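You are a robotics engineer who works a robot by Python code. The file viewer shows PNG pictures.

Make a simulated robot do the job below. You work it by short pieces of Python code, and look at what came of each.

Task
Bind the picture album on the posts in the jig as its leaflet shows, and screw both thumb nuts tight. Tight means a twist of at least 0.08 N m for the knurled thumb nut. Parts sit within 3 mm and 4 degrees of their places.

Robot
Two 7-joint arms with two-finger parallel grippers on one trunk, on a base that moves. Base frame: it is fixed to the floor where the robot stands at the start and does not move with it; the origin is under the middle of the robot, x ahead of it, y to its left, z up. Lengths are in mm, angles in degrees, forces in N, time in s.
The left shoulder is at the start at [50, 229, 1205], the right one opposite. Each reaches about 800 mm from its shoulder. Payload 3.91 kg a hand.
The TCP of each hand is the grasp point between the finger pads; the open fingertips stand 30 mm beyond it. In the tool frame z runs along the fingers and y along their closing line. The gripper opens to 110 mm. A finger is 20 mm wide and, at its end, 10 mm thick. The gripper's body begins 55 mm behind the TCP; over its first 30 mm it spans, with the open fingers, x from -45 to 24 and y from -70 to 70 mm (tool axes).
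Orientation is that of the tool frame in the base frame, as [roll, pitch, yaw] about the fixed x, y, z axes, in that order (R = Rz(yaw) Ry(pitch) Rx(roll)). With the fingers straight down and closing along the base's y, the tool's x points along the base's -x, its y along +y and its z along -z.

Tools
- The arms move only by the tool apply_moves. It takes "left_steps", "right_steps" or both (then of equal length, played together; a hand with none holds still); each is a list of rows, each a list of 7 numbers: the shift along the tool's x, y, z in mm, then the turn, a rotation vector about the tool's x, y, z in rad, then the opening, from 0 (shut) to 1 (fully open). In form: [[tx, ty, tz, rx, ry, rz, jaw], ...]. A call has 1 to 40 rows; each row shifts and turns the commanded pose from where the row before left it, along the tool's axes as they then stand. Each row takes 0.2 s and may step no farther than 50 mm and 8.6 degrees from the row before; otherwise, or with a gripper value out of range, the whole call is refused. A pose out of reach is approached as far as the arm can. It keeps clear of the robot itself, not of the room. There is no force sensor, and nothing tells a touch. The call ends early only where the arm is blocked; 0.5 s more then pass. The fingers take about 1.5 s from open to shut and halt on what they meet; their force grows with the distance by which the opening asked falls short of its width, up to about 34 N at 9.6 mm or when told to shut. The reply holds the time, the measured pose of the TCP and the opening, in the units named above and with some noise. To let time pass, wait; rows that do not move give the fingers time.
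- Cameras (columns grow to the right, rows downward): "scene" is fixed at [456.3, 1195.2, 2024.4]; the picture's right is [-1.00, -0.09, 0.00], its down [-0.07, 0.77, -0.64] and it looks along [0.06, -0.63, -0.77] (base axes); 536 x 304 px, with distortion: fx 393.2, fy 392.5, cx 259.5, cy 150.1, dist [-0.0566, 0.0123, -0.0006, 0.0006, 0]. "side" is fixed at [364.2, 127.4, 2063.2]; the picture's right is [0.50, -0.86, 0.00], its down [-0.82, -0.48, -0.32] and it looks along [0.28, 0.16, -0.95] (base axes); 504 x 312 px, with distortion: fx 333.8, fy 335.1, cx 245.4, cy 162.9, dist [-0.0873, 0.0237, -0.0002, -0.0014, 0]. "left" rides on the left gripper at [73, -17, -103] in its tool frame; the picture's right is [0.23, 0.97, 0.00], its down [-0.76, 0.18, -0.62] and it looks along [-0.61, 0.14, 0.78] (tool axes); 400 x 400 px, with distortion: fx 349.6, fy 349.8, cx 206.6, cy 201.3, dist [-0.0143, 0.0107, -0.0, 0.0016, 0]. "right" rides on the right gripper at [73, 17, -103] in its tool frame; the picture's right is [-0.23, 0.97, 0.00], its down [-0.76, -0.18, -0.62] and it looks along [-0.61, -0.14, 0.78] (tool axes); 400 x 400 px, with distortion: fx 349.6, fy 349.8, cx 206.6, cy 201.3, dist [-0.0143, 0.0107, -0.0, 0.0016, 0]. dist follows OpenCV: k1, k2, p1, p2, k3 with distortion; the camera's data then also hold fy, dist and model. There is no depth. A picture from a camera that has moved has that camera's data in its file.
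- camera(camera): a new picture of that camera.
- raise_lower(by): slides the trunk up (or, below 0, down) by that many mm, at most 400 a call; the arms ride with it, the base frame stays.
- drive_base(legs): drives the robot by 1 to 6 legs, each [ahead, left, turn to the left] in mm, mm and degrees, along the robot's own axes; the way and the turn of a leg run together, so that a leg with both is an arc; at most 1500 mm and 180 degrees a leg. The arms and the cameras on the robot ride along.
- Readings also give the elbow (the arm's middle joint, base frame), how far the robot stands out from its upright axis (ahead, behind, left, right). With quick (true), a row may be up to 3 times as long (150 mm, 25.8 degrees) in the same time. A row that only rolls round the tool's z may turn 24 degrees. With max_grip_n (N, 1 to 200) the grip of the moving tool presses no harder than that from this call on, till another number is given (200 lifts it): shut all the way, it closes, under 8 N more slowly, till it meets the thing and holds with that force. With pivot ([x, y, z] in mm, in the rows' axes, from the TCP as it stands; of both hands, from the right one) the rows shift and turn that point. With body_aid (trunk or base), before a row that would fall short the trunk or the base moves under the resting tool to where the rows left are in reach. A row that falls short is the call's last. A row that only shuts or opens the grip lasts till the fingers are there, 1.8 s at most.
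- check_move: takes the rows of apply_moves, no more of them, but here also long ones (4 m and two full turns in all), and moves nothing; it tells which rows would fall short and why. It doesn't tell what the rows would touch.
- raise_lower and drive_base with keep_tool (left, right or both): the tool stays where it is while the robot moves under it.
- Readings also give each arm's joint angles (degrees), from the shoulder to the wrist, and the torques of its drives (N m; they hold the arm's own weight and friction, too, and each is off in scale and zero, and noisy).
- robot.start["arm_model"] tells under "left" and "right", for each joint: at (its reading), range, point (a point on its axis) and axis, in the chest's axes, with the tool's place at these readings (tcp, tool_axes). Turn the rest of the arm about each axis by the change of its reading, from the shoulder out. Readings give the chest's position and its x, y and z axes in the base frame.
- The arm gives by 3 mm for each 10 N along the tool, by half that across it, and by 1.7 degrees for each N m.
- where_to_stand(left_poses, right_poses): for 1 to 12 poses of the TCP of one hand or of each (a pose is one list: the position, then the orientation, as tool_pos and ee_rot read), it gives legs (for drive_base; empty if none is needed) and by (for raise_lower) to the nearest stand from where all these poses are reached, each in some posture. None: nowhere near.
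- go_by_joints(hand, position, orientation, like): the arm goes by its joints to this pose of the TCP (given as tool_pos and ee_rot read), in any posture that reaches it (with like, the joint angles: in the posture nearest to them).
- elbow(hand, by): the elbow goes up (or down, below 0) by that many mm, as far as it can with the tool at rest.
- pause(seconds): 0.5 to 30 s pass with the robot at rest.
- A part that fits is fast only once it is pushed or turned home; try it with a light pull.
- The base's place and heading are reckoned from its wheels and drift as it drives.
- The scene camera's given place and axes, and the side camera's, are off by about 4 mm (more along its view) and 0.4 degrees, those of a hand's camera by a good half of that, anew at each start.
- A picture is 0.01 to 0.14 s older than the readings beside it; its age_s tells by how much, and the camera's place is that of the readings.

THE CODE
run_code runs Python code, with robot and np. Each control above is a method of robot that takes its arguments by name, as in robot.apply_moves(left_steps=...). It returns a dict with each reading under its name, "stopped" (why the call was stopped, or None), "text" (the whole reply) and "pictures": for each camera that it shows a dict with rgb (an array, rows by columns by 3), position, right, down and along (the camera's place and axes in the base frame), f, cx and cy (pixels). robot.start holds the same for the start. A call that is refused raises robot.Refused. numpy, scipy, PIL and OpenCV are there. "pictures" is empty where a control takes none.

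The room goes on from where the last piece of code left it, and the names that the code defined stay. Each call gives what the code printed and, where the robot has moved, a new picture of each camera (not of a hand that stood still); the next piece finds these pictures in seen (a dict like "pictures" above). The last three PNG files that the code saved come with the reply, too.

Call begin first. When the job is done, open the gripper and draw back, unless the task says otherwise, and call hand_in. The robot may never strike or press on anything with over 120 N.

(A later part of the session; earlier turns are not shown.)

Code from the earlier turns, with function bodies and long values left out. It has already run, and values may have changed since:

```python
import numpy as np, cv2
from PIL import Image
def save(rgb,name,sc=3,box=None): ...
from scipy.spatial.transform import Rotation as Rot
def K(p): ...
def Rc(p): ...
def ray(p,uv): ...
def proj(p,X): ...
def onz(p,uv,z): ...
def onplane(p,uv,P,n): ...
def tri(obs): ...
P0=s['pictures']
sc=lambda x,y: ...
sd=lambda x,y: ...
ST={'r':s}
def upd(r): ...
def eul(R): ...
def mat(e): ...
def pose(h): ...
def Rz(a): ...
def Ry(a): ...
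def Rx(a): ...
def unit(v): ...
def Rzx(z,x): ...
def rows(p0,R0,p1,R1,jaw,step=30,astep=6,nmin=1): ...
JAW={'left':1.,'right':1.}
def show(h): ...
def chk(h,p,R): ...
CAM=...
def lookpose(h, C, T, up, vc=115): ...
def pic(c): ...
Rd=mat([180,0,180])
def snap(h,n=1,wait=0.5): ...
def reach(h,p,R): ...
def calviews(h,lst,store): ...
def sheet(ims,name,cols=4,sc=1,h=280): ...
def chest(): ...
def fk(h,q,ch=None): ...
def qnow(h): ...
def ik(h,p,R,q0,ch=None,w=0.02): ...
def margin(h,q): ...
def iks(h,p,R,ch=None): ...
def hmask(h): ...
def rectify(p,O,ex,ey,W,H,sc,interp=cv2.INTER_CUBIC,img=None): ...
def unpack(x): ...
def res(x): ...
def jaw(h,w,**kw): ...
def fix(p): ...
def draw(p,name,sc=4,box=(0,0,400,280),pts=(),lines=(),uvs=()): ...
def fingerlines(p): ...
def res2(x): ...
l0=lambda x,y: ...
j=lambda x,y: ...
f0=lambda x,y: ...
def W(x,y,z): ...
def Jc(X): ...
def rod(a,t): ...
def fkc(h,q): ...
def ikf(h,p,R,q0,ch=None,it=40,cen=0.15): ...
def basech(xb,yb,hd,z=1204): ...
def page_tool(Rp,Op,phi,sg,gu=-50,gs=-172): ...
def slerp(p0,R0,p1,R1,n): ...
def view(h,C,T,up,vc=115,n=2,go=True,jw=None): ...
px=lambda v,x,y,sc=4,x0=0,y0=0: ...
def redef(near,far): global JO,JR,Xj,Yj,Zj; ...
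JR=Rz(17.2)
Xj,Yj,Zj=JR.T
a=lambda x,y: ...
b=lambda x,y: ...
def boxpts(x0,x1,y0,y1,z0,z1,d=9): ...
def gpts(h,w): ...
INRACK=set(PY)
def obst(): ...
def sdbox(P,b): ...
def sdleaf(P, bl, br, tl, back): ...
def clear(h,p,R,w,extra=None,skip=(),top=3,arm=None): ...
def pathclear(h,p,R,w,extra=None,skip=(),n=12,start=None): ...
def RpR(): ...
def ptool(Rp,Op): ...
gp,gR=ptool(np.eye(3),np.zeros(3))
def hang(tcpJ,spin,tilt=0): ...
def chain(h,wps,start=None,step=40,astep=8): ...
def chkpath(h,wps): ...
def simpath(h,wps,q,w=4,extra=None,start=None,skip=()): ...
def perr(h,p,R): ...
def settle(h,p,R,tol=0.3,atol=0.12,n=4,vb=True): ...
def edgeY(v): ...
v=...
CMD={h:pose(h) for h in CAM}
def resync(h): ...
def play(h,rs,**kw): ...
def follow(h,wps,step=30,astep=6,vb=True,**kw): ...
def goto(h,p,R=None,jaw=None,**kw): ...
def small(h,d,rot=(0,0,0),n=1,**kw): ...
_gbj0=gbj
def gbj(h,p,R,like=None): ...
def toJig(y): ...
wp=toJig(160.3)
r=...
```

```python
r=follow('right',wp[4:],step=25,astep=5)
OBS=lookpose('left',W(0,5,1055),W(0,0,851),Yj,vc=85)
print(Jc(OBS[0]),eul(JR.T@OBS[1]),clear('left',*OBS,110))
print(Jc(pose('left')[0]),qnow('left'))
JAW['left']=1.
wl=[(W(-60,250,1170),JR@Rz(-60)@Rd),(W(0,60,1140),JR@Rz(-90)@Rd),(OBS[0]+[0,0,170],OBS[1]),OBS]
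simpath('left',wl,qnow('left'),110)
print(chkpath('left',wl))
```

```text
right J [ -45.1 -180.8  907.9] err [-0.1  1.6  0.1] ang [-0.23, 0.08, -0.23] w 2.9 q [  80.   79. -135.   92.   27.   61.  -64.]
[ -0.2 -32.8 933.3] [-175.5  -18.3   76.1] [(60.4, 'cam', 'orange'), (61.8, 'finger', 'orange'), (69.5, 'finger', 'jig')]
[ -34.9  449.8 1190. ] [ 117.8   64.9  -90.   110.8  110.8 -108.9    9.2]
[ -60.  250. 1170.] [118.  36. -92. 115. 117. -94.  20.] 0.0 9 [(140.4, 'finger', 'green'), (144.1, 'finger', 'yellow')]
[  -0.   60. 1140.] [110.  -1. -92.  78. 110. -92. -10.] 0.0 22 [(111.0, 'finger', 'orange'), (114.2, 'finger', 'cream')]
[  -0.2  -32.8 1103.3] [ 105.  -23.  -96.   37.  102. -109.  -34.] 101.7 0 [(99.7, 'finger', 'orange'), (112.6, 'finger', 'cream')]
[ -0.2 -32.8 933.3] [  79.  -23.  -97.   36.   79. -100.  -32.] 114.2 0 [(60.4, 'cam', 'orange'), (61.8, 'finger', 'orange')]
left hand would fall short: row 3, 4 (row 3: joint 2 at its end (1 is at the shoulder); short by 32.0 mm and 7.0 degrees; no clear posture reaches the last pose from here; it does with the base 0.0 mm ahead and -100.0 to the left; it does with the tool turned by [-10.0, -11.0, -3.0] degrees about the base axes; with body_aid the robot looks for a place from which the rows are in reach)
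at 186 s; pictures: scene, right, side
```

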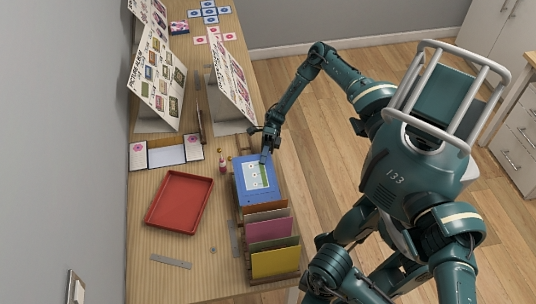

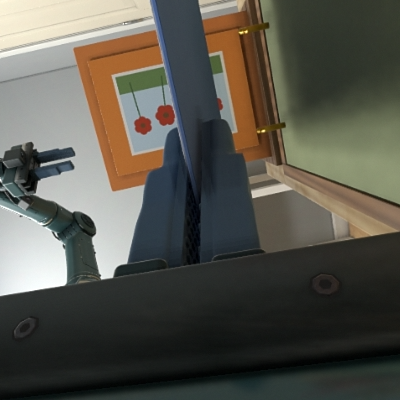

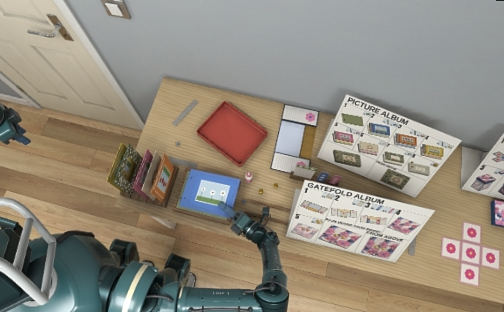

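```python
for ya in (-45,0,30,60,135,180):
  for C in [(0,0,1055),(-20,-15,1055),(-20,10,1075)]:
    up=JR@Rz(ya)@[1,0,0]; O_=lookpose('left',W(*C),W(0,0,851),up,vc=105)
    res_=[]
    for q7 in (-100,0,100):
        q,e=ikf('left',*O_,[90,10,-90,80,100,-90,q7])
        if e<1: res_.append((round(margin('left',q)),q.round()))
    print(ya,C,Jc(O_[0]),clear('left',*O_,110,top=1),max(res_,key=lambda t:t[0]) if res_ else None)
```

```text
-45 (0, 0, 1055) [-19.9  20.2 930.8] [(-2.9, 'body', 'orange')] (25, array([  84.,    2., -103.,   97.,   62.,  -64., -134.]))
-45 (-20, -15, 1055) [-27.8  14.3 931.3] [(-2.9, 'body', 'orange')] (20, array([  86.,   -3., -105.,   98.,   58.,  -70., -130.]))
-45 (-20, 10, 1075) [-28.7  24.6 948.8] [(-3.0, 'finger', 'orange')] (26, array([  87.,    3., -104.,  104.,   56.,  -65., -127.]))
0 (0, 0, 1055) [-28.3   0.2 930.8] [(-2.6, 'finger', 'orange')] (11, array([  83.,  -12., -103.,   87.,   61.,  -84.,  -89.]))
0 (-20, -15, 1055) [-36.1  -5.6 929. ] [(-2.5, 'finger', 'orange')] (6, array([  83.,  -17., -105.,   86.,   57.,  -89.,  -87.]))
0 (-20, 10, 1075) [-37.2   4.5 948.9] [(-3.0, 'finger', 'orange')] (12, array([  86.,  -11., -104.,   94.,   58.,  -84.,  -82.]))
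30 (0, 0, 1055) [-24.6 -14.  930.8] [(6.0, 'finger', 'orange')] (1, array([  82.,  -22., -102.,   71.,   67.,  -92.,  -67.]))
30 (-20, -15, 1055) [-32.4 -19.8 928.3] [(10.7, 'finger', 'orange')] None
30 (-20, 10, 1075) [-33.5  -9.6 949.9] [(2.4, 'finger', 'orange')] (3, array([  87.,  -20., -103.,   80.,   66.,  -92.,  -59.]))
60 (0, 0, 1055) [-14.3 -24.5 930.8] [(26.1, 'finger', 'orange')] None
60 (-20, -15, 1055) [-22.  -30.3 928.6] [(30.8, 'finger', 'orange')] None
60 (-20, 10, 1075) [-23.3 -20.  951.2] [(22.6, 'finger', 'orange')] None
135 (0, 0, 1055) [ 19.9 -20.2 930.8] [(30.8, 'finger', 'orange')] None
135 (-20, -15, 1055) [ 12.  -26.1 932.2] [(34.9, 'finger', 'orange')] None
135 (-20, 10, 1075) [ 10.8 -15.6 954.1] [(27.6, 'finger', 'orange')] None
180 (0, 0, 1055) [ 28.3  -0.2 930.8] [(-2.6, 'finger', 'orange')] None
180 (-20, -15, 1055) [ 20.3  -6.3 934.5] [(-2.1, 'finger', 'orange')] None
180 (-20, 10, 1075) [ 19.3   4.4 953.9] [(-3.0, 'finger', 'orange')] (6, array([ 82., -17., -92.,  46., 101., -91.,  49.]))
at 186 s; pictures: none, as the robot has not moved
```

```python
OBS=lookpose('left',W(5,-14,1050),W(0,0,851),JR@Rz(-5)@[1,0,0],vc=110)
print(Jc(OBS[0]),clear('left',*OBS,70))
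jaw('left',70)
wl=[(W(-60,250,1170),JR@Rz(-110)@Rd),(W(-30,60,1120),JR@Rz(-170)@Rd),(OBS[0]+[0,0,130],OBS[1]),OBS]
simpath('left',wl,qnow('left'),70)
t=chkpath('left',wl); print(t)
if 'every row' in t:
    resync('left'); follow('left',wl[:3]); follow('left',wl[3:],step=15)
    v=fix(snap('left',3)); draw(v,'a.png',5,(80,0,340,240),pts=[W(-40,0,851),W(40,0,851)])
```

```text
[-24.7  -2.8 926.6] [(-2.2, 'body', 'orange'), (14.4, 'finger', 'orange'), (32.5, 'body', 'cream')]
[ -60.  250. 1170.] [116.  36. -89. 115. 116. -95. -29.] 0.0 9 [(139.2, 'finger', 'green'), (141.0, 'finger', 'yellow')]
[ -30.   60. 1120.] [108.   0. -91.  87. 108. -91. -84.] 0.0 22 [(91.0, 'finger', 'cream'), (93.4, 'finger', 'pink')]
[ -24.7   -2.8 1056.6] [ 107.  -13. -100.   87.   86.  -83.  -98.] 0.0 10 [(37.9, 'finger', 'orange'), (59.3, 'finger', 'cream')]
[-24.7  -2.8 926.6] [  87.  -15. -107.   84.   67.  -80.  -94.] 0.0 8 [(-2.2, 'body', 'orange'), (14.4, 'finger', 'orange')]
every row is in reach
left J [ -24.4   -4.  1057.4] err [ 0.3 -1.1  0.8] ang [0.23, -0.03, -0.23] w 70.1 q [103. -13. -96.  86.  81. -88. -99.]
left J [-24.3  -5.  927.5] err [ 0.4 -2.2  0.9] ang [0.27, 0.06, 0.07] w 70.1 q [  91.  -16. -110.   83.   71.  -77.  -94.]
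at 196 s; pictures: scene, left, side, a.png
```

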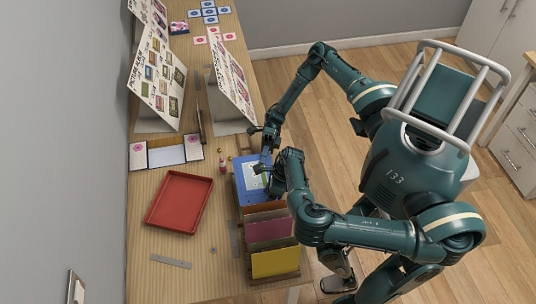

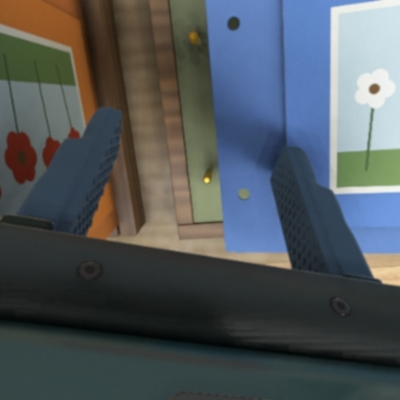

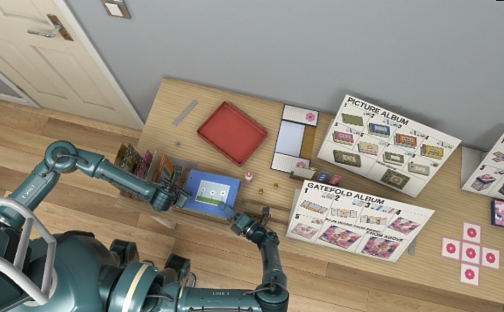

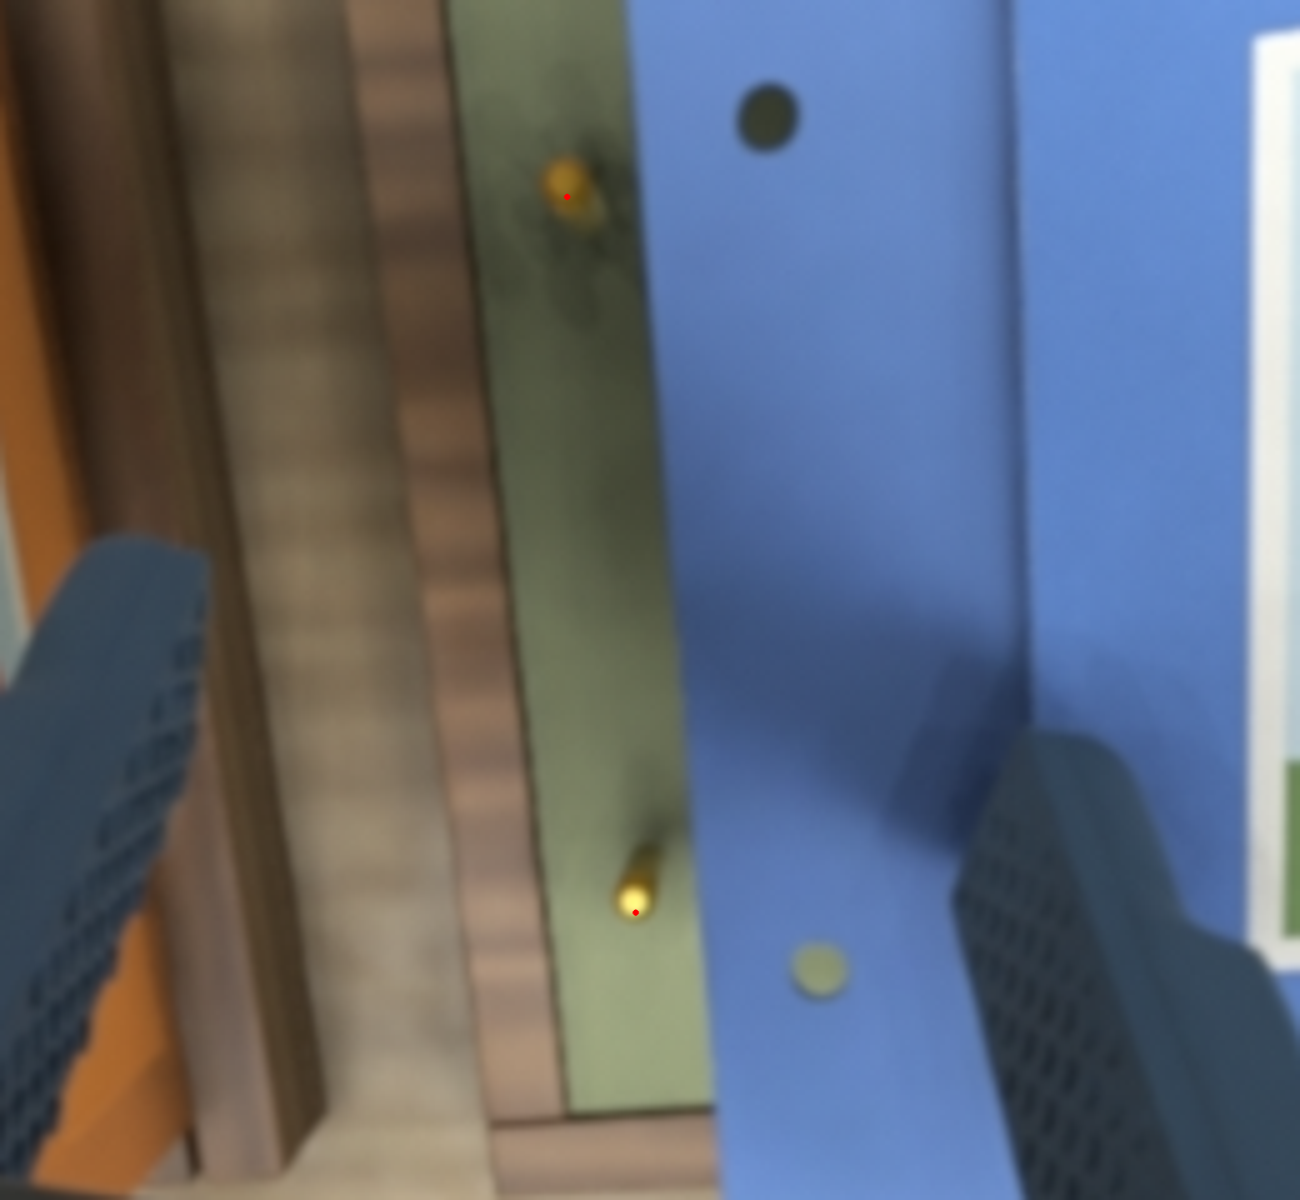

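```python
print(clear('left',*pose('left'),70))
OBS=(OBS[0]+JR@np.array([0,-8,8.]),OBS[1]); print(clear('left',*OBS,70))
follow('left',[OBS]); small('right',(0,0,-15),n=3)
v=fix(snap('left',3)); draw(v,'a.png',5,(80,0,340,240),pts=[W(-40,0,851),W(40,0,851)])
sdn=pic('side')
save(np.hstack([P0['side']['rgb'][130:220,100:190],sdn['rgb'][130:220,100:190]]),'b.png',8)
scn=pic('scene')
save(np.hstack([P0['scene']['rgb'][190:290,225:320],scn['rgb'][190:290,225:320]]),'c.png',8)
```

```text
[(0.2, 'body', 'orange'), (16.6, 'finger', 'orange'), (34.9, 'body', 'cream')]
[(5.8, 'body', 'orange'), (22.4, 'finger', 'orange'), (40.5, 'body', 'cream')]
left J [-24.3 -13.2 935.9] err [ 0.4 -2.4  1.3] ang [0.27, 0.06, 0.07] w 70.1 q [  91.  -17. -108.   82.   72.  -78.  -95.]
at 199 s; pictures: scene, right, left, side, a.png, b.png, c.png
```

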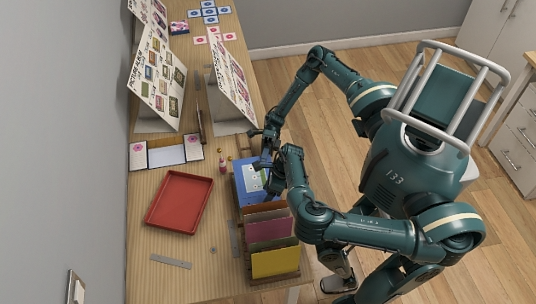

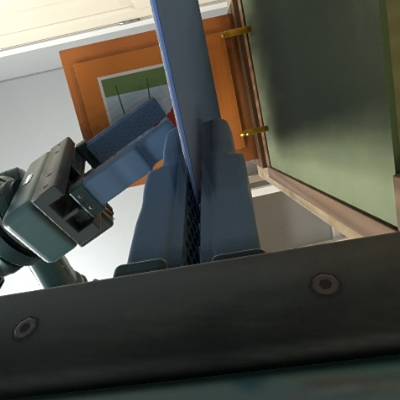

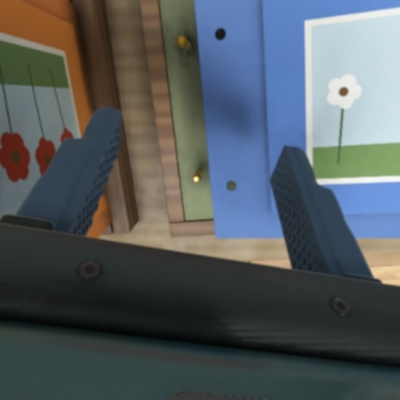

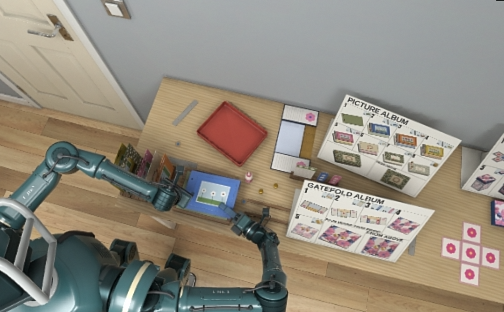

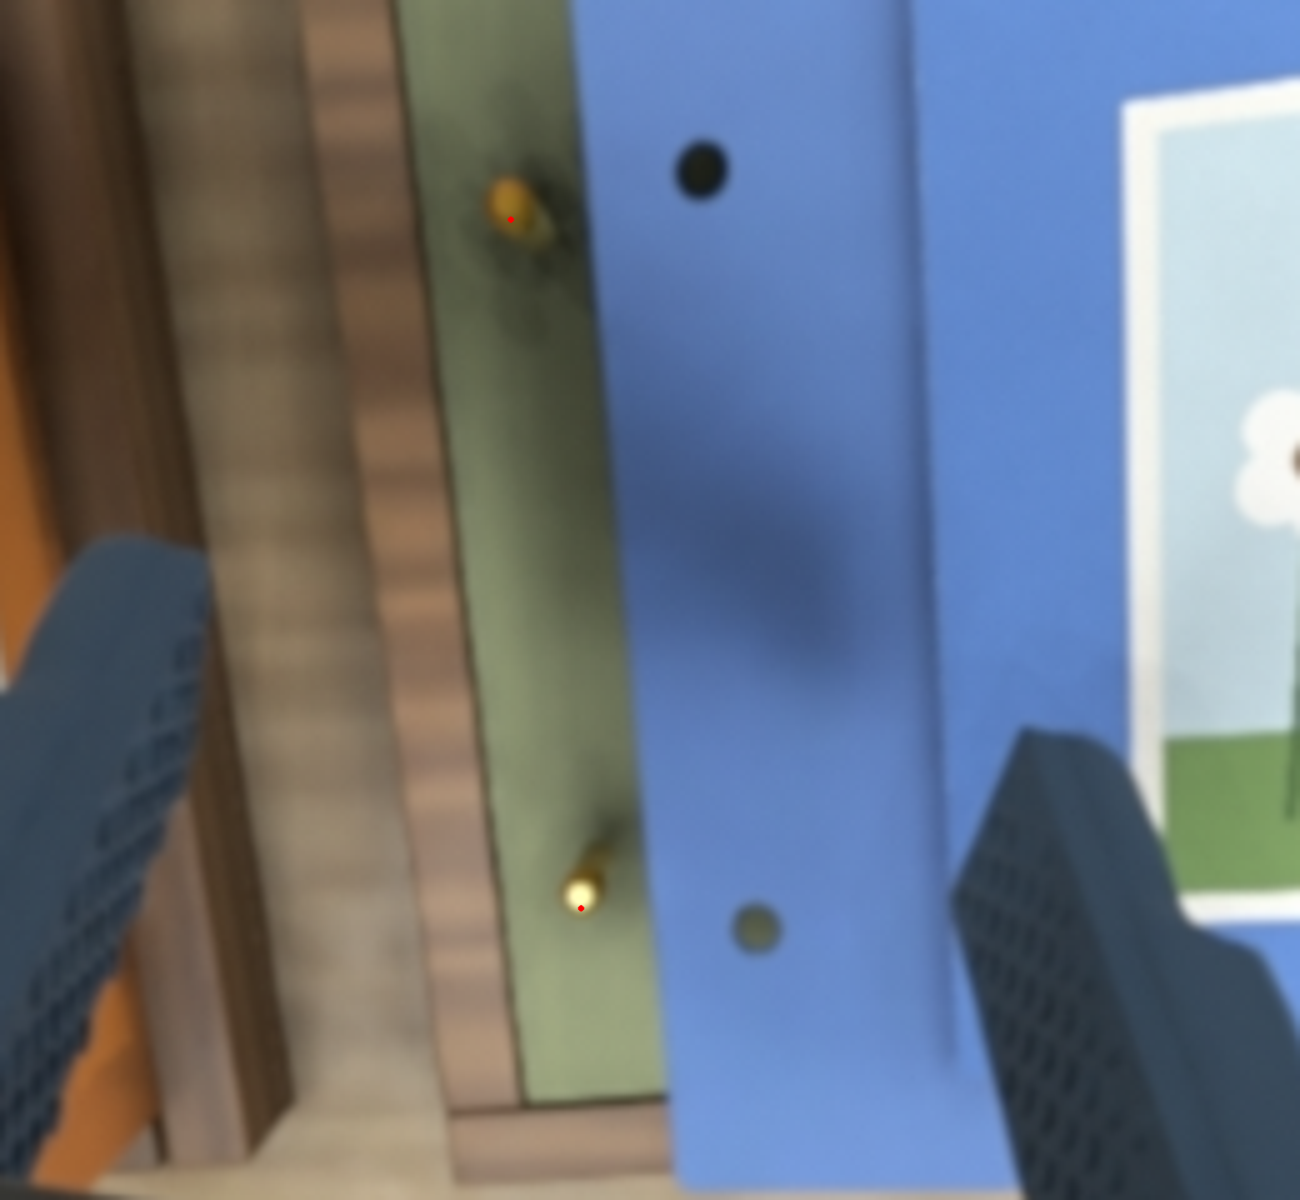

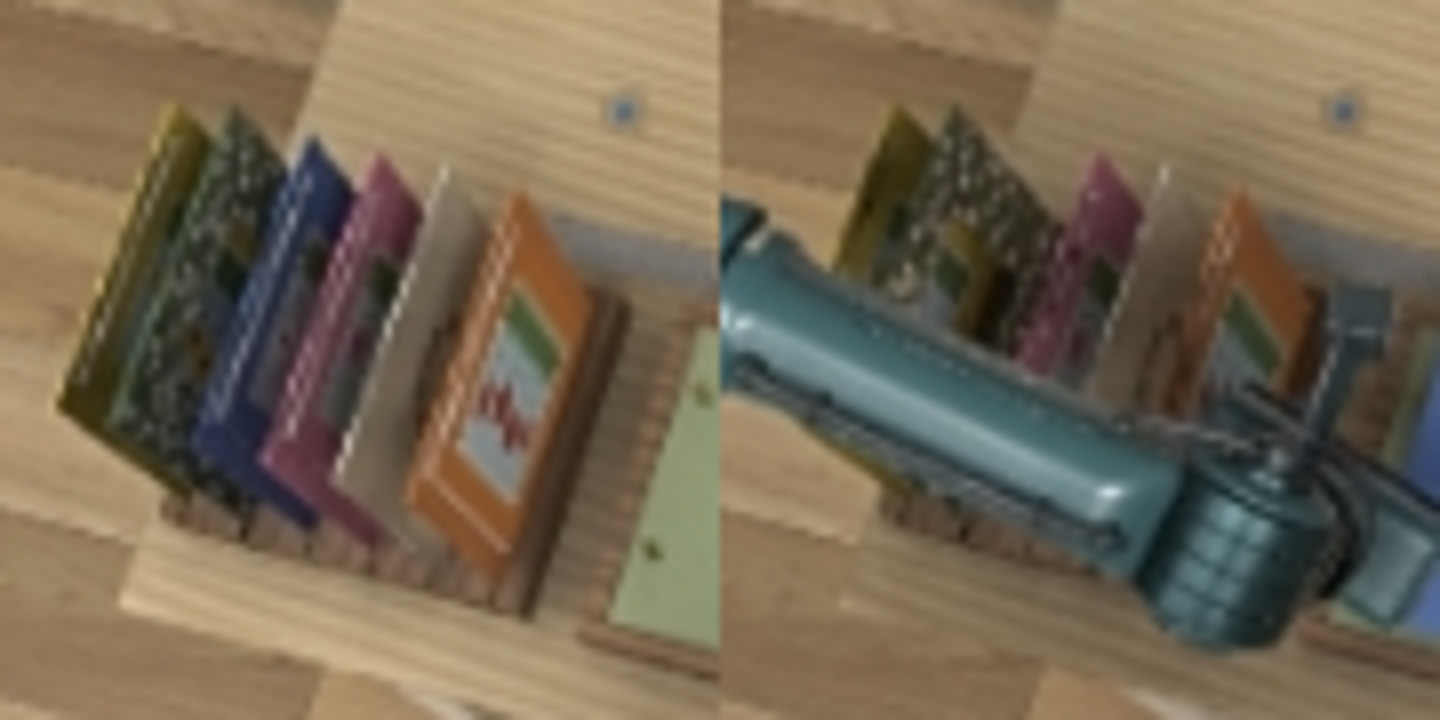

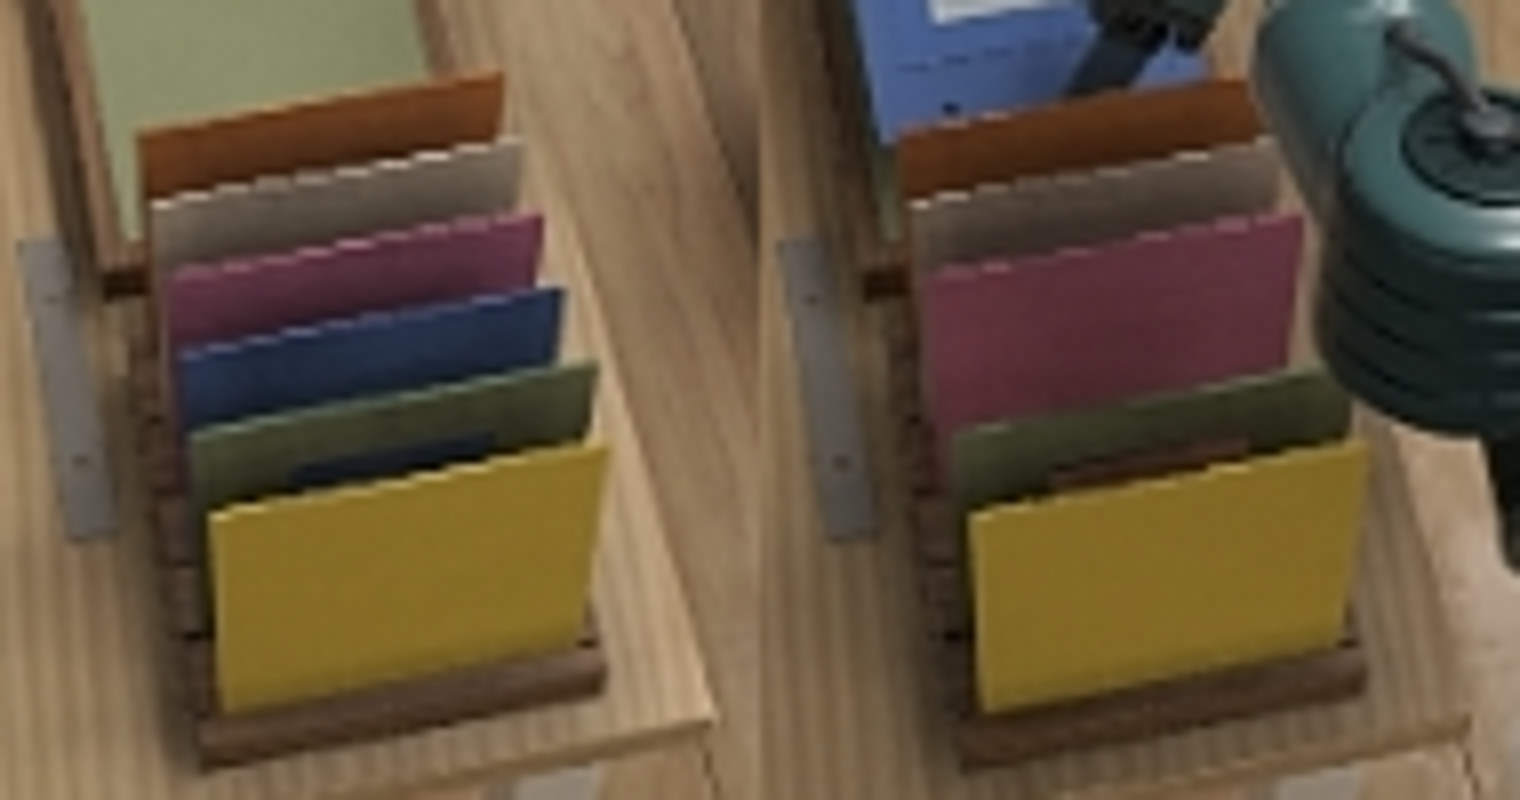

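```python
np.set_printoptions(precision=2)
def blob(img,uv,r,it=4):
    img=np.asarray(img,float); c=np.array(uv,float); yy,xx=np.mgrid[:400,:400]
    for k in range(it):
        d=np.hypot(xx-c[0],yy-c[1]); ring=(d>r+3)&(d<r+5.5); ins=d<r+3
        A=lambda m:np.c_[np.ones(m.sum()),xx[m]-c[0],yy[m]-c[1]]
        co=np.linalg.lstsq(A(ring),img[ring],rcond=None)[0]
        df=np.linalg.norm(img[ins]-A(ins)@co,axis=1); top=np.percentile(df,80); w=np.clip((df/top-.25)/.5,0,1)
        c=np.array([(w*xx[ins]).sum(),(w*yy[ins]).sum()])/w.sum()
    return c,np.sqrt(w.sum()/np.pi)
def pair(v,a,b,L=80.):
    # two points at the same height, L apart
    o,d1=ray(v,a); _,d2=ray(v,b); d1=d1/-d1[2]; d2=d2/-d2[2]; t=L/np.linalg.norm(d1-d2)
    return np.array([o+t*d1,o+t*d2])
def desc(P): P=Jc(P); m=P.mean(0); return np.r_[m,np.degrees(np.arctan2(*(P[1]-P[0])[1::-1]))]
u5=lambda x,y:np.array(px(None,x,y,5,80,0)[1])
REF=v
tips=[u5(581,895),u5(509,200)]
TP=pair(v,*tips); print('tips',desc(TP))
hs=[blob(v['rgb'],u5(757,928),5),blob(v['rgb'],u5(702,170),5)]; print(hs)
HP=pair(v,hs[0][0],hs[1][0]); print('holes',desc(HP),'dia',[2*h[1]*((P-v['position'])@v['along'])/350 for h,P in zip(hs,HP)])
print('cmd',Jc(CMD['right'][0]-CMD['right'][1]@gR.T@gp))
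draw(v,'a.png',14,(165,20,245,60),uvs=tips+[h[0] for h in hs]); draw(v,'b.png',14,(175,160,255,200),uvs=tips+[h[0] for h in hs])
vr=fix(snap('right',2)); draw(vr,'c.png',7,(140,0,300,160),pts=[W(-40,0,851),W(40,0,851),*HP])
```

```text
tips [  1.84  -0.25 851.92   0.11]
[(array([230.86, 185.24]), np.float64(5.114249968797663)), (array([219.95,  33.63]), np.float64(5.490653437643979))]
holes [ -0.03 -22.13 868.26  -0.12] dia [np.float64(5.861874446974853), np.float64(5.597697148624458)]
cmd [ -0. -20. 870.]
at 199 s; pictures: scene, side, a.png, b.png, c.png
```

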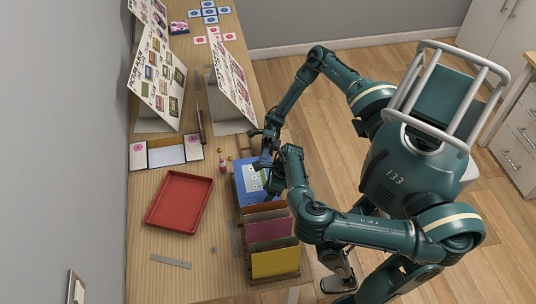

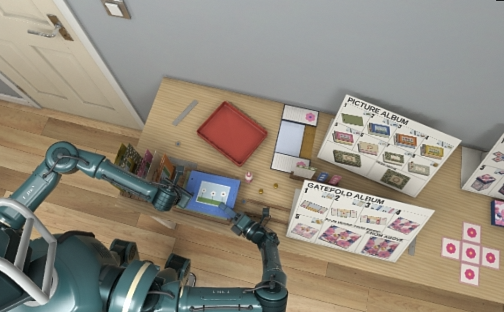

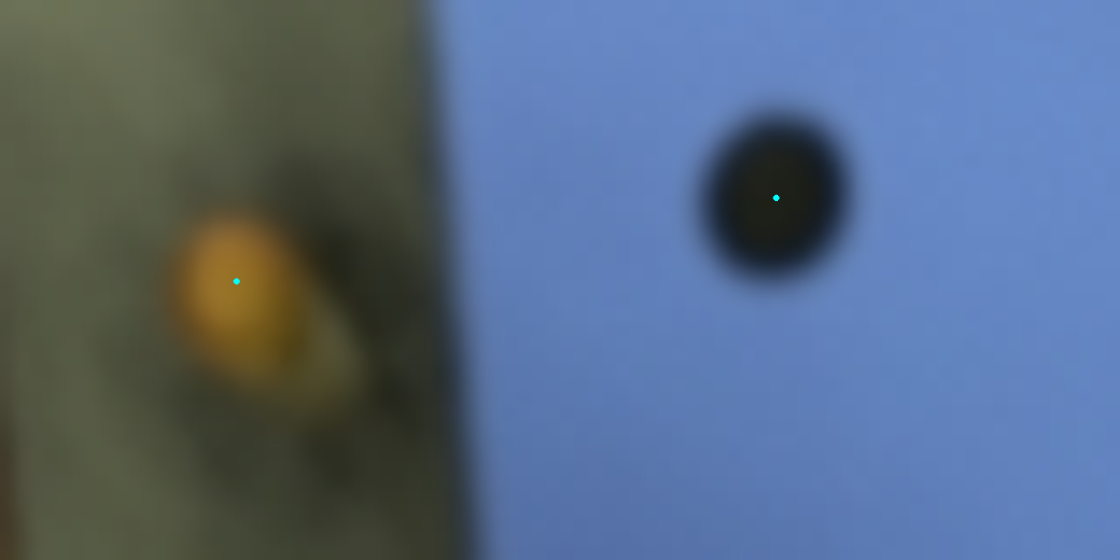

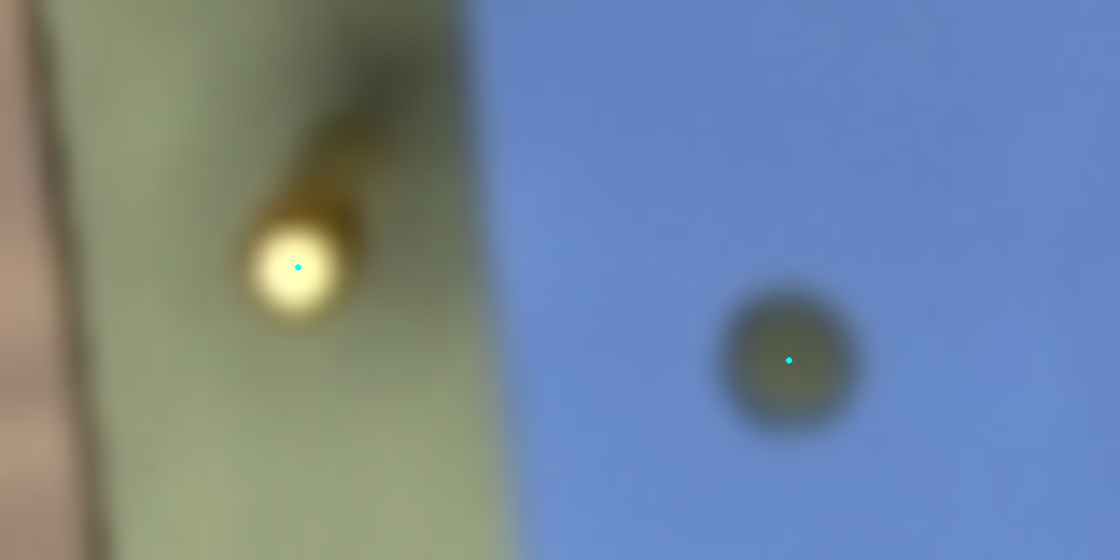

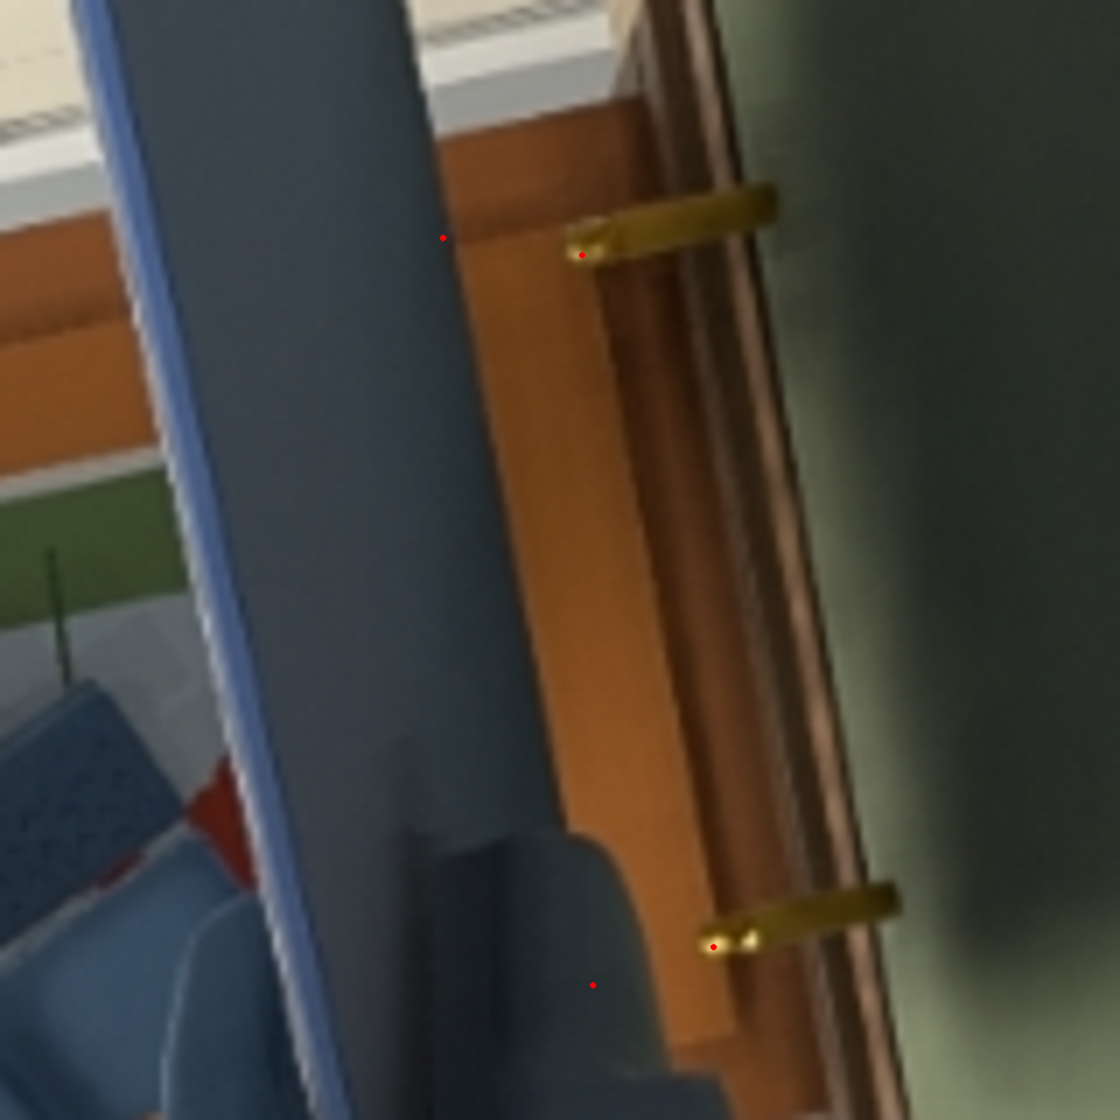

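```python
def drift(img,ref,box):
    x0,y0,x1,y1=box
    f=lambda a:(lambda g:cv2.GaussianBlur(g,(0,0),.8)/cv2.GaussianBlur(g,(0,0),5))(np.asarray(a,np.float32).mean(2)+5)[y0:y1,x0:x1]
    M=np.eye(2,3,dtype=np.float32)
    try: cc,M=cv2.findTransformECC(f(ref),f(img),M,cv2.MOTION_TRANSLATION,(3,50,1e-5),None,1)
    except Exception as e: return np.zeros(2),0
    return M[:,2].astype(float),cc
S={'HP':HP.copy(),'TP':TP,'REF':REF,'box':(135,130,192,236)}
def move_part(h,d,yaw=0,n=2,pitch=0):
    c=S['HP'].mean(0); Q=Rz(yaw)@JR@Rx(pitch)@JR.T; p,R=CMD[h]; dd=JR@np.array(d,float)
    r=play(h,rows(p,R,c+Q@(p-c)+dd,Q@R,JAW[h],step=8,astep=2,nmin=n)); S['HP']=(S['HP']-c)@Q.T+c+dd; return r
def meas(n=2,r=5,vb=True):
    v=snap('left',n); S['v']=v; dr,cc=drift(v['rgb'],S['REF']['rgb'],S['box'])
    hs=[blob(v['rgb'],uv+dr,r) for uv in proj(S['REF'],S['HP'])]
    S['hs']=hs; S['HP']=pair(S['REF'],hs[0][0]-dr,hs[1][0]-dr); e=desc(S['HP'])-desc(S['TP'])
    if vb: print('off',e,'drift',dr,round(cc,2),'r',round(hs[0][1],1),round(hs[1][1],1))
    return e
e=desc(S['HP'])-desc(S['TP'])
move_part('right',[-e[0],-e[1],12-e[2]],-e[3]); e=meas()
for i in range(4):
    move_part('right',[0,0,4]); move_part('right',[-e[0],-e[1],8-e[2]-4],-e[3]); e=meas()
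draw(S['v'],'a.png',5,(80,0,340,240),uvs=tips+[h[0] for h in S['hs']])
```

```text
off [-0.52 -0.17 11.86  0.27] drift [0. 0.] 0 r 4.9 5.3
off [ 0.52 -0.83  7.73 -0.27] drift [0. 0.] 0 r 4.8 5.3
off [-1.43  0.14  7.44  0.29] drift [0. 0.] 0 r 4.9 5.2
off [ 0.74  0.02  9.38 -0.17] drift [0. 0.] 0 r 4.7 5.3
off [ 0.82 -0.6   7.93 -0.23] drift [0. 0.] 0 r 4.7 5.3
at 208 s; pictures: scene, right, side, a.png
```

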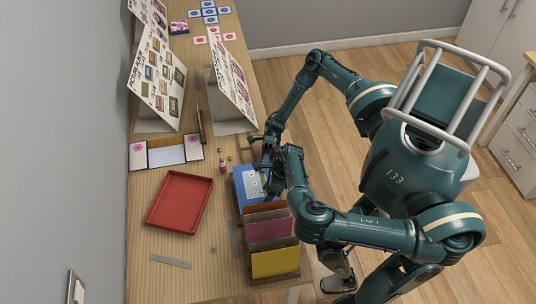

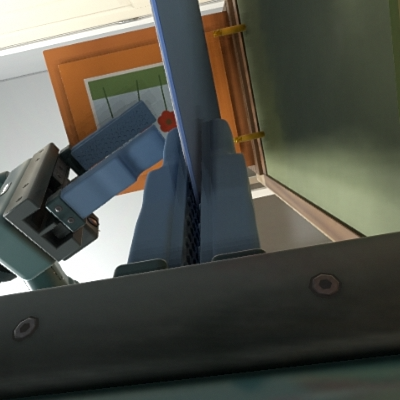

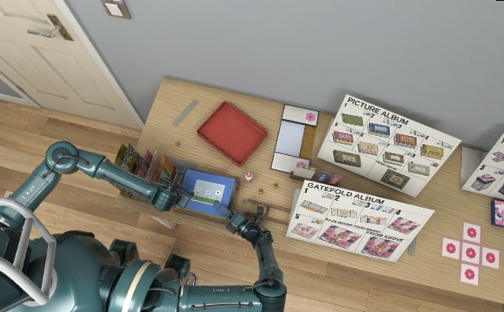

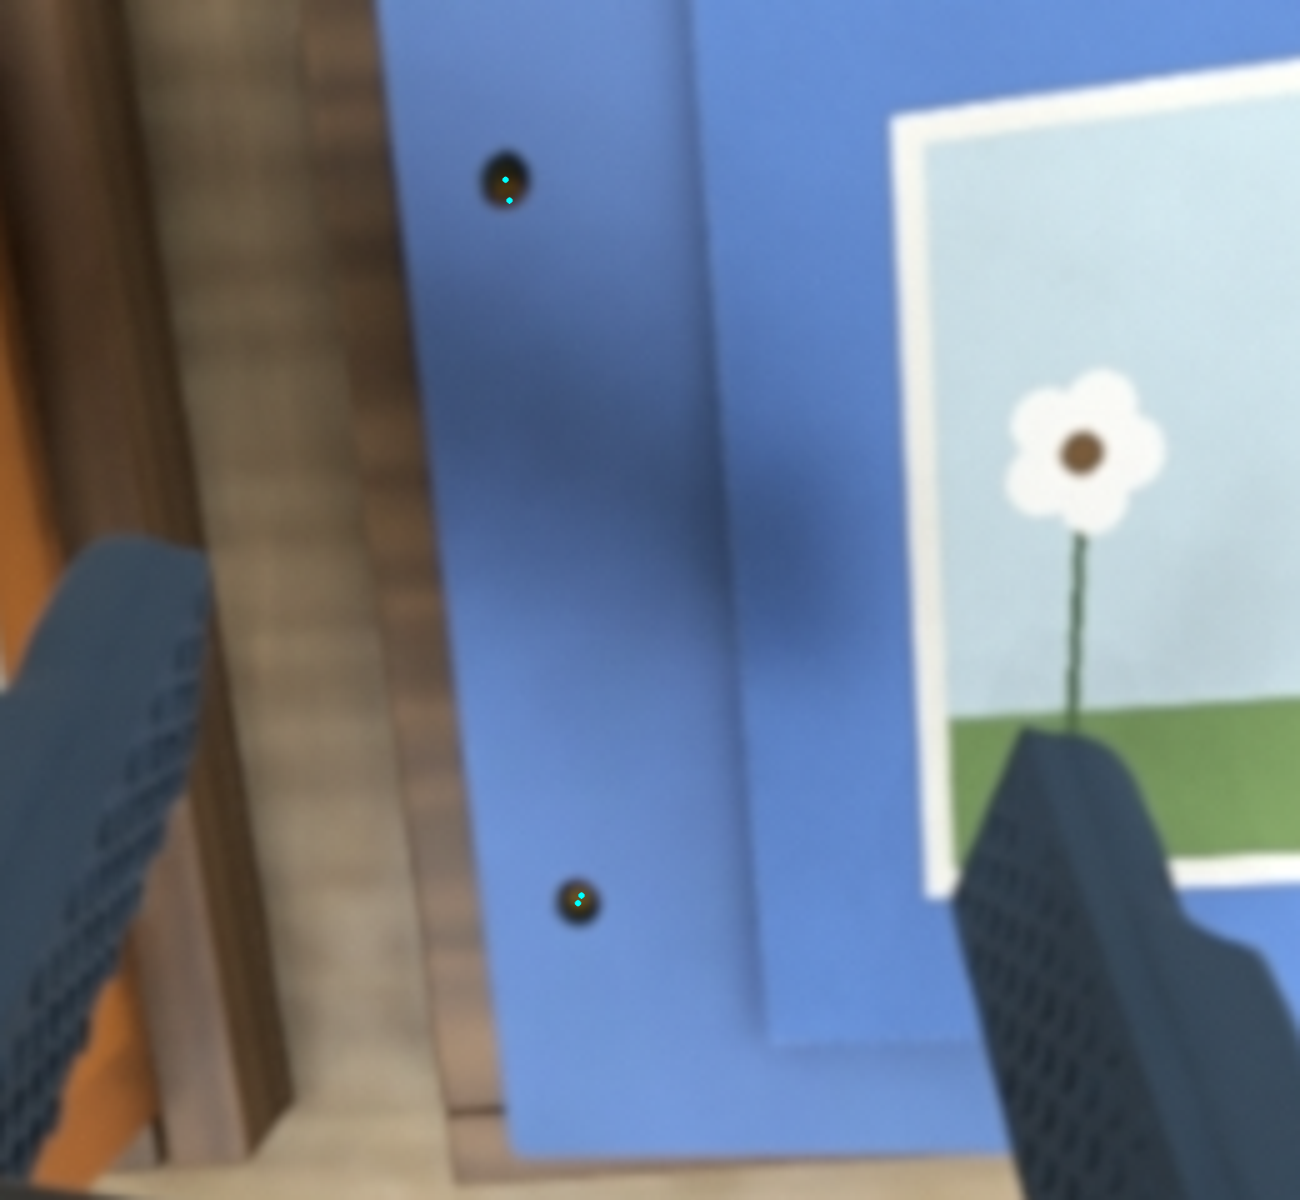

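```python
def drift(img,ref,box):
    x0,y0,x1,y1=box
    f=lambda a:np.ascontiguousarray((lambda g:cv2.GaussianBlur(g,(0,0),.8)/cv2.GaussianBlur(g,(0,0),3))(np.asarray(a,np.float32).mean(2)+5),np.float32)
    A=f(img)[y0-6:y1+6,x0-6:x1+6]; B=f(ref)[y0:y1,x0:x1]; m=cv2.matchTemplate(A,B,cv2.TM_CCOEFF_NORMED); j,i=np.unravel_index(m.argmax(),m.shape)
    if not(0<i<12 and 0<j<12): return np.zeros(2),-1
    q=lambda a,b,c:0.5*(a-c)/(a-2*b+c)
    return np.array([i-6+q(*m[j,i-1:i+2]),j-6+q(*m[j-1:j+2,i])]),float(m[j,i])
S['box']=(112,205,176,234)
e=meas()
for dz in (-1,-1,-1,-1,-1):
    d=[-0.6*e[0],-0.6*e[1],dz]; print('cmd',np.array(d),end=' '); move_part('right',d,n=1); e=meas()
    if e[2]<3.5: break
```

```text
off [ 0.77 -0.62  8.05 -0.23] drift [-0.04 -0.09] 1.0 r 4.7 5.3
cmd [-0.46  0.37 -1.  ] off [ 0.78 -0.65  8.04 -0.23] drift [-0.06 -0.1 ] 1.0 r 4.7 5.3
cmd [-0.47  0.39 -1.  ] off [-0.02  0.55  6.71 -0.12] drift [-0.05 -0.11] 1.0 r 4.9 5.3
cmd [ 0.01 -0.33 -1.  ] off [ 0.02  0.59  5.63 -0.11] drift [-0.06 -0.09] 1.0 r 4.8 5.2
cmd [-0.01 -0.35 -1.  ] off [ 0.33 -0.13  4.57 -0.22] drift [-0.05 -0.09] 1.0 r 5.0 5.3
cmd [-0.2   0.08 -1.  ] off [ 0.3  -0.14  3.41 -0.21] drift [-0.04 -0.1 ] 1.0 r 5.1 5.3
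at 214 s; pictures: scene, right, side
```

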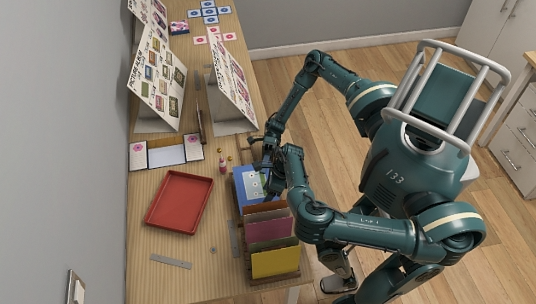

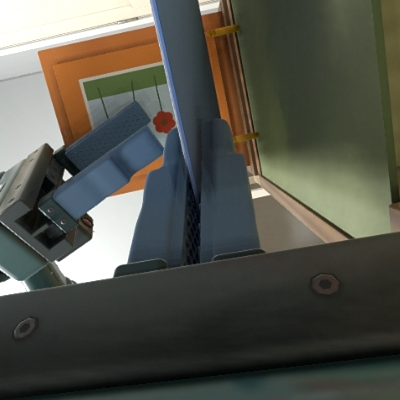

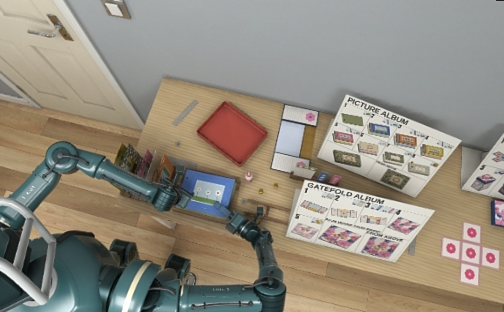

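```python
ims=[];imr=[]
def strip_pair(v,pts,sc=7,r=16):
    out=[]
    for uv in pts:
        x,y=int(round(uv[0])),int(round(uv[1])); out.append(draw(v,None,sc,(x-r,y-r,x+r,y+r)))
    return np.vstack(out)
for k in range(6):
    move_part('right',[0,0,-1.5],n=1); v=snap('left',2); vr=snap('right',1,0)
    ims.append(strip_pair(v,tips[::-1])); imr.append(draw(vr,None,4,(190,10,246,150)))
    print(Jc(pose('right')[0]),ST['r']['right_ee_rot'],ST['r']['right_joint torques'])
Image.fromarray(np.vstack([np.hstack(ims),np.hstack(imr)])).save('a.png')
```

```text
[ -41.98 -160.31  876.7 ] [-97.1, -3.2, -7.9] [7.46, 4.69, 4.73, 1.26, 0.39, 0.91, 0.02]
[ -43.91 -161.18  876.4 ] [-97.1, -3.2, -8.0] [7.47, 3.99, 4.63, 0.48, 0.35, 0.95, -0.01]
[ -44.05 -160.93  874.  ] [-97.1, -3.2, -7.9] [7.43, 4.86, 4.57, 0.9, 0.35, 0.93, 0.04]
[ -43.79 -159.76  871.9 ] [-97.1, -3.2, -8.0] [7.94, 4.29, 3.97, 0.07, 0.36, 0.96, 0.03]
[ -44.4  -159.68  871.4 ] [-97.1, -3.3, -7.9] [7.46, 4.58, 4.71, 0.74, 0.35, 0.96, -0.04]
[ -43.8  -159.44  869.4 ] [-97.1, -3.2, -7.9] [7.31, 4.5, 4.27, 0.4, 0.35, 0.91, -0.05]
at 220 s; pictures: scene, right, side, a.png
```

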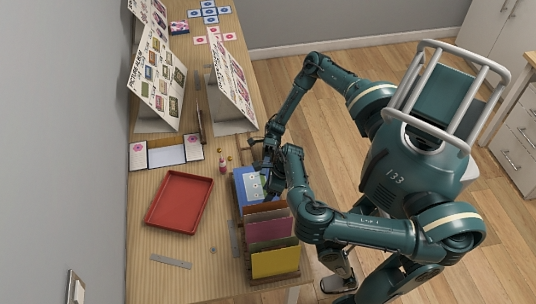

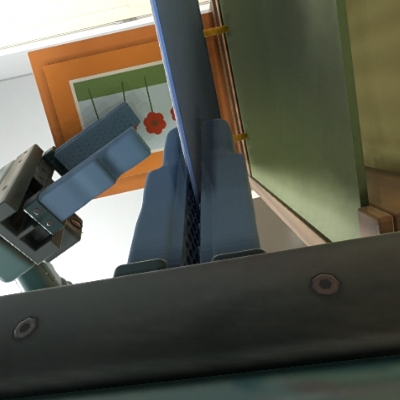

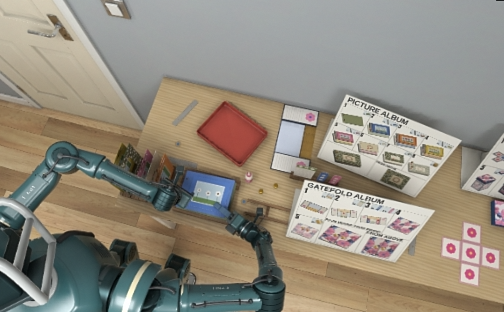

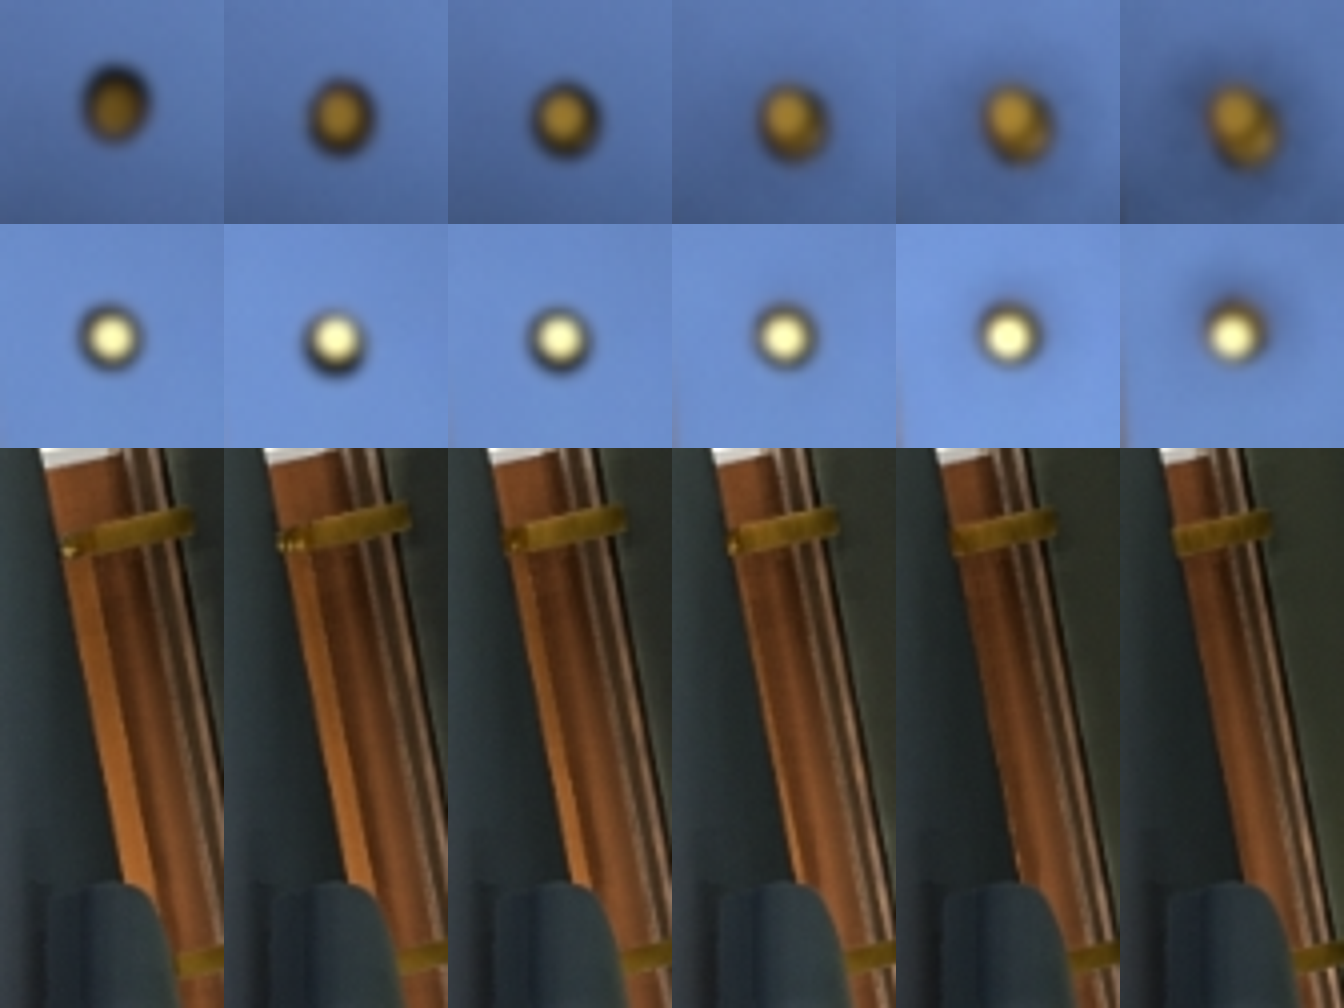

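```python
np.set_printoptions(precision=1)
p,R=pose('right'); print(clear('right',p+[0,0,-10],R,4,top=4))
move_part('right',[0,0,-9],n=6); print(Jc(pose('right')[0]),ST['r']['right_joint torques'])
v1=snap('left',2); r1=snap('right',1,0)
print(jaw('right',9)); v2=snap('left',2,1.0); r2=snap('right',1,0)
Image.fromarray(np.vstack([np.hstack([draw(v,None,3,(100,0,350,240)) for v in (v1,v2)]),np.hstack([draw(v,None,3,(100,0,350,240)) for v in (r1,r2)])])).save('a.png')
```

```text
[(1.5, 'body', 'jig'), (7.2, 'body', 'table'), (11.7, 'body', 'H'), (14.5, 'finger', 'jig')]
[ -43.1 -161.2  861.5] [6.98, 4.62, 4.37, 0.1, 0.45, 1.08, -0.07]
10.0
at 223 s; pictures: scene, right, side, a.png
```

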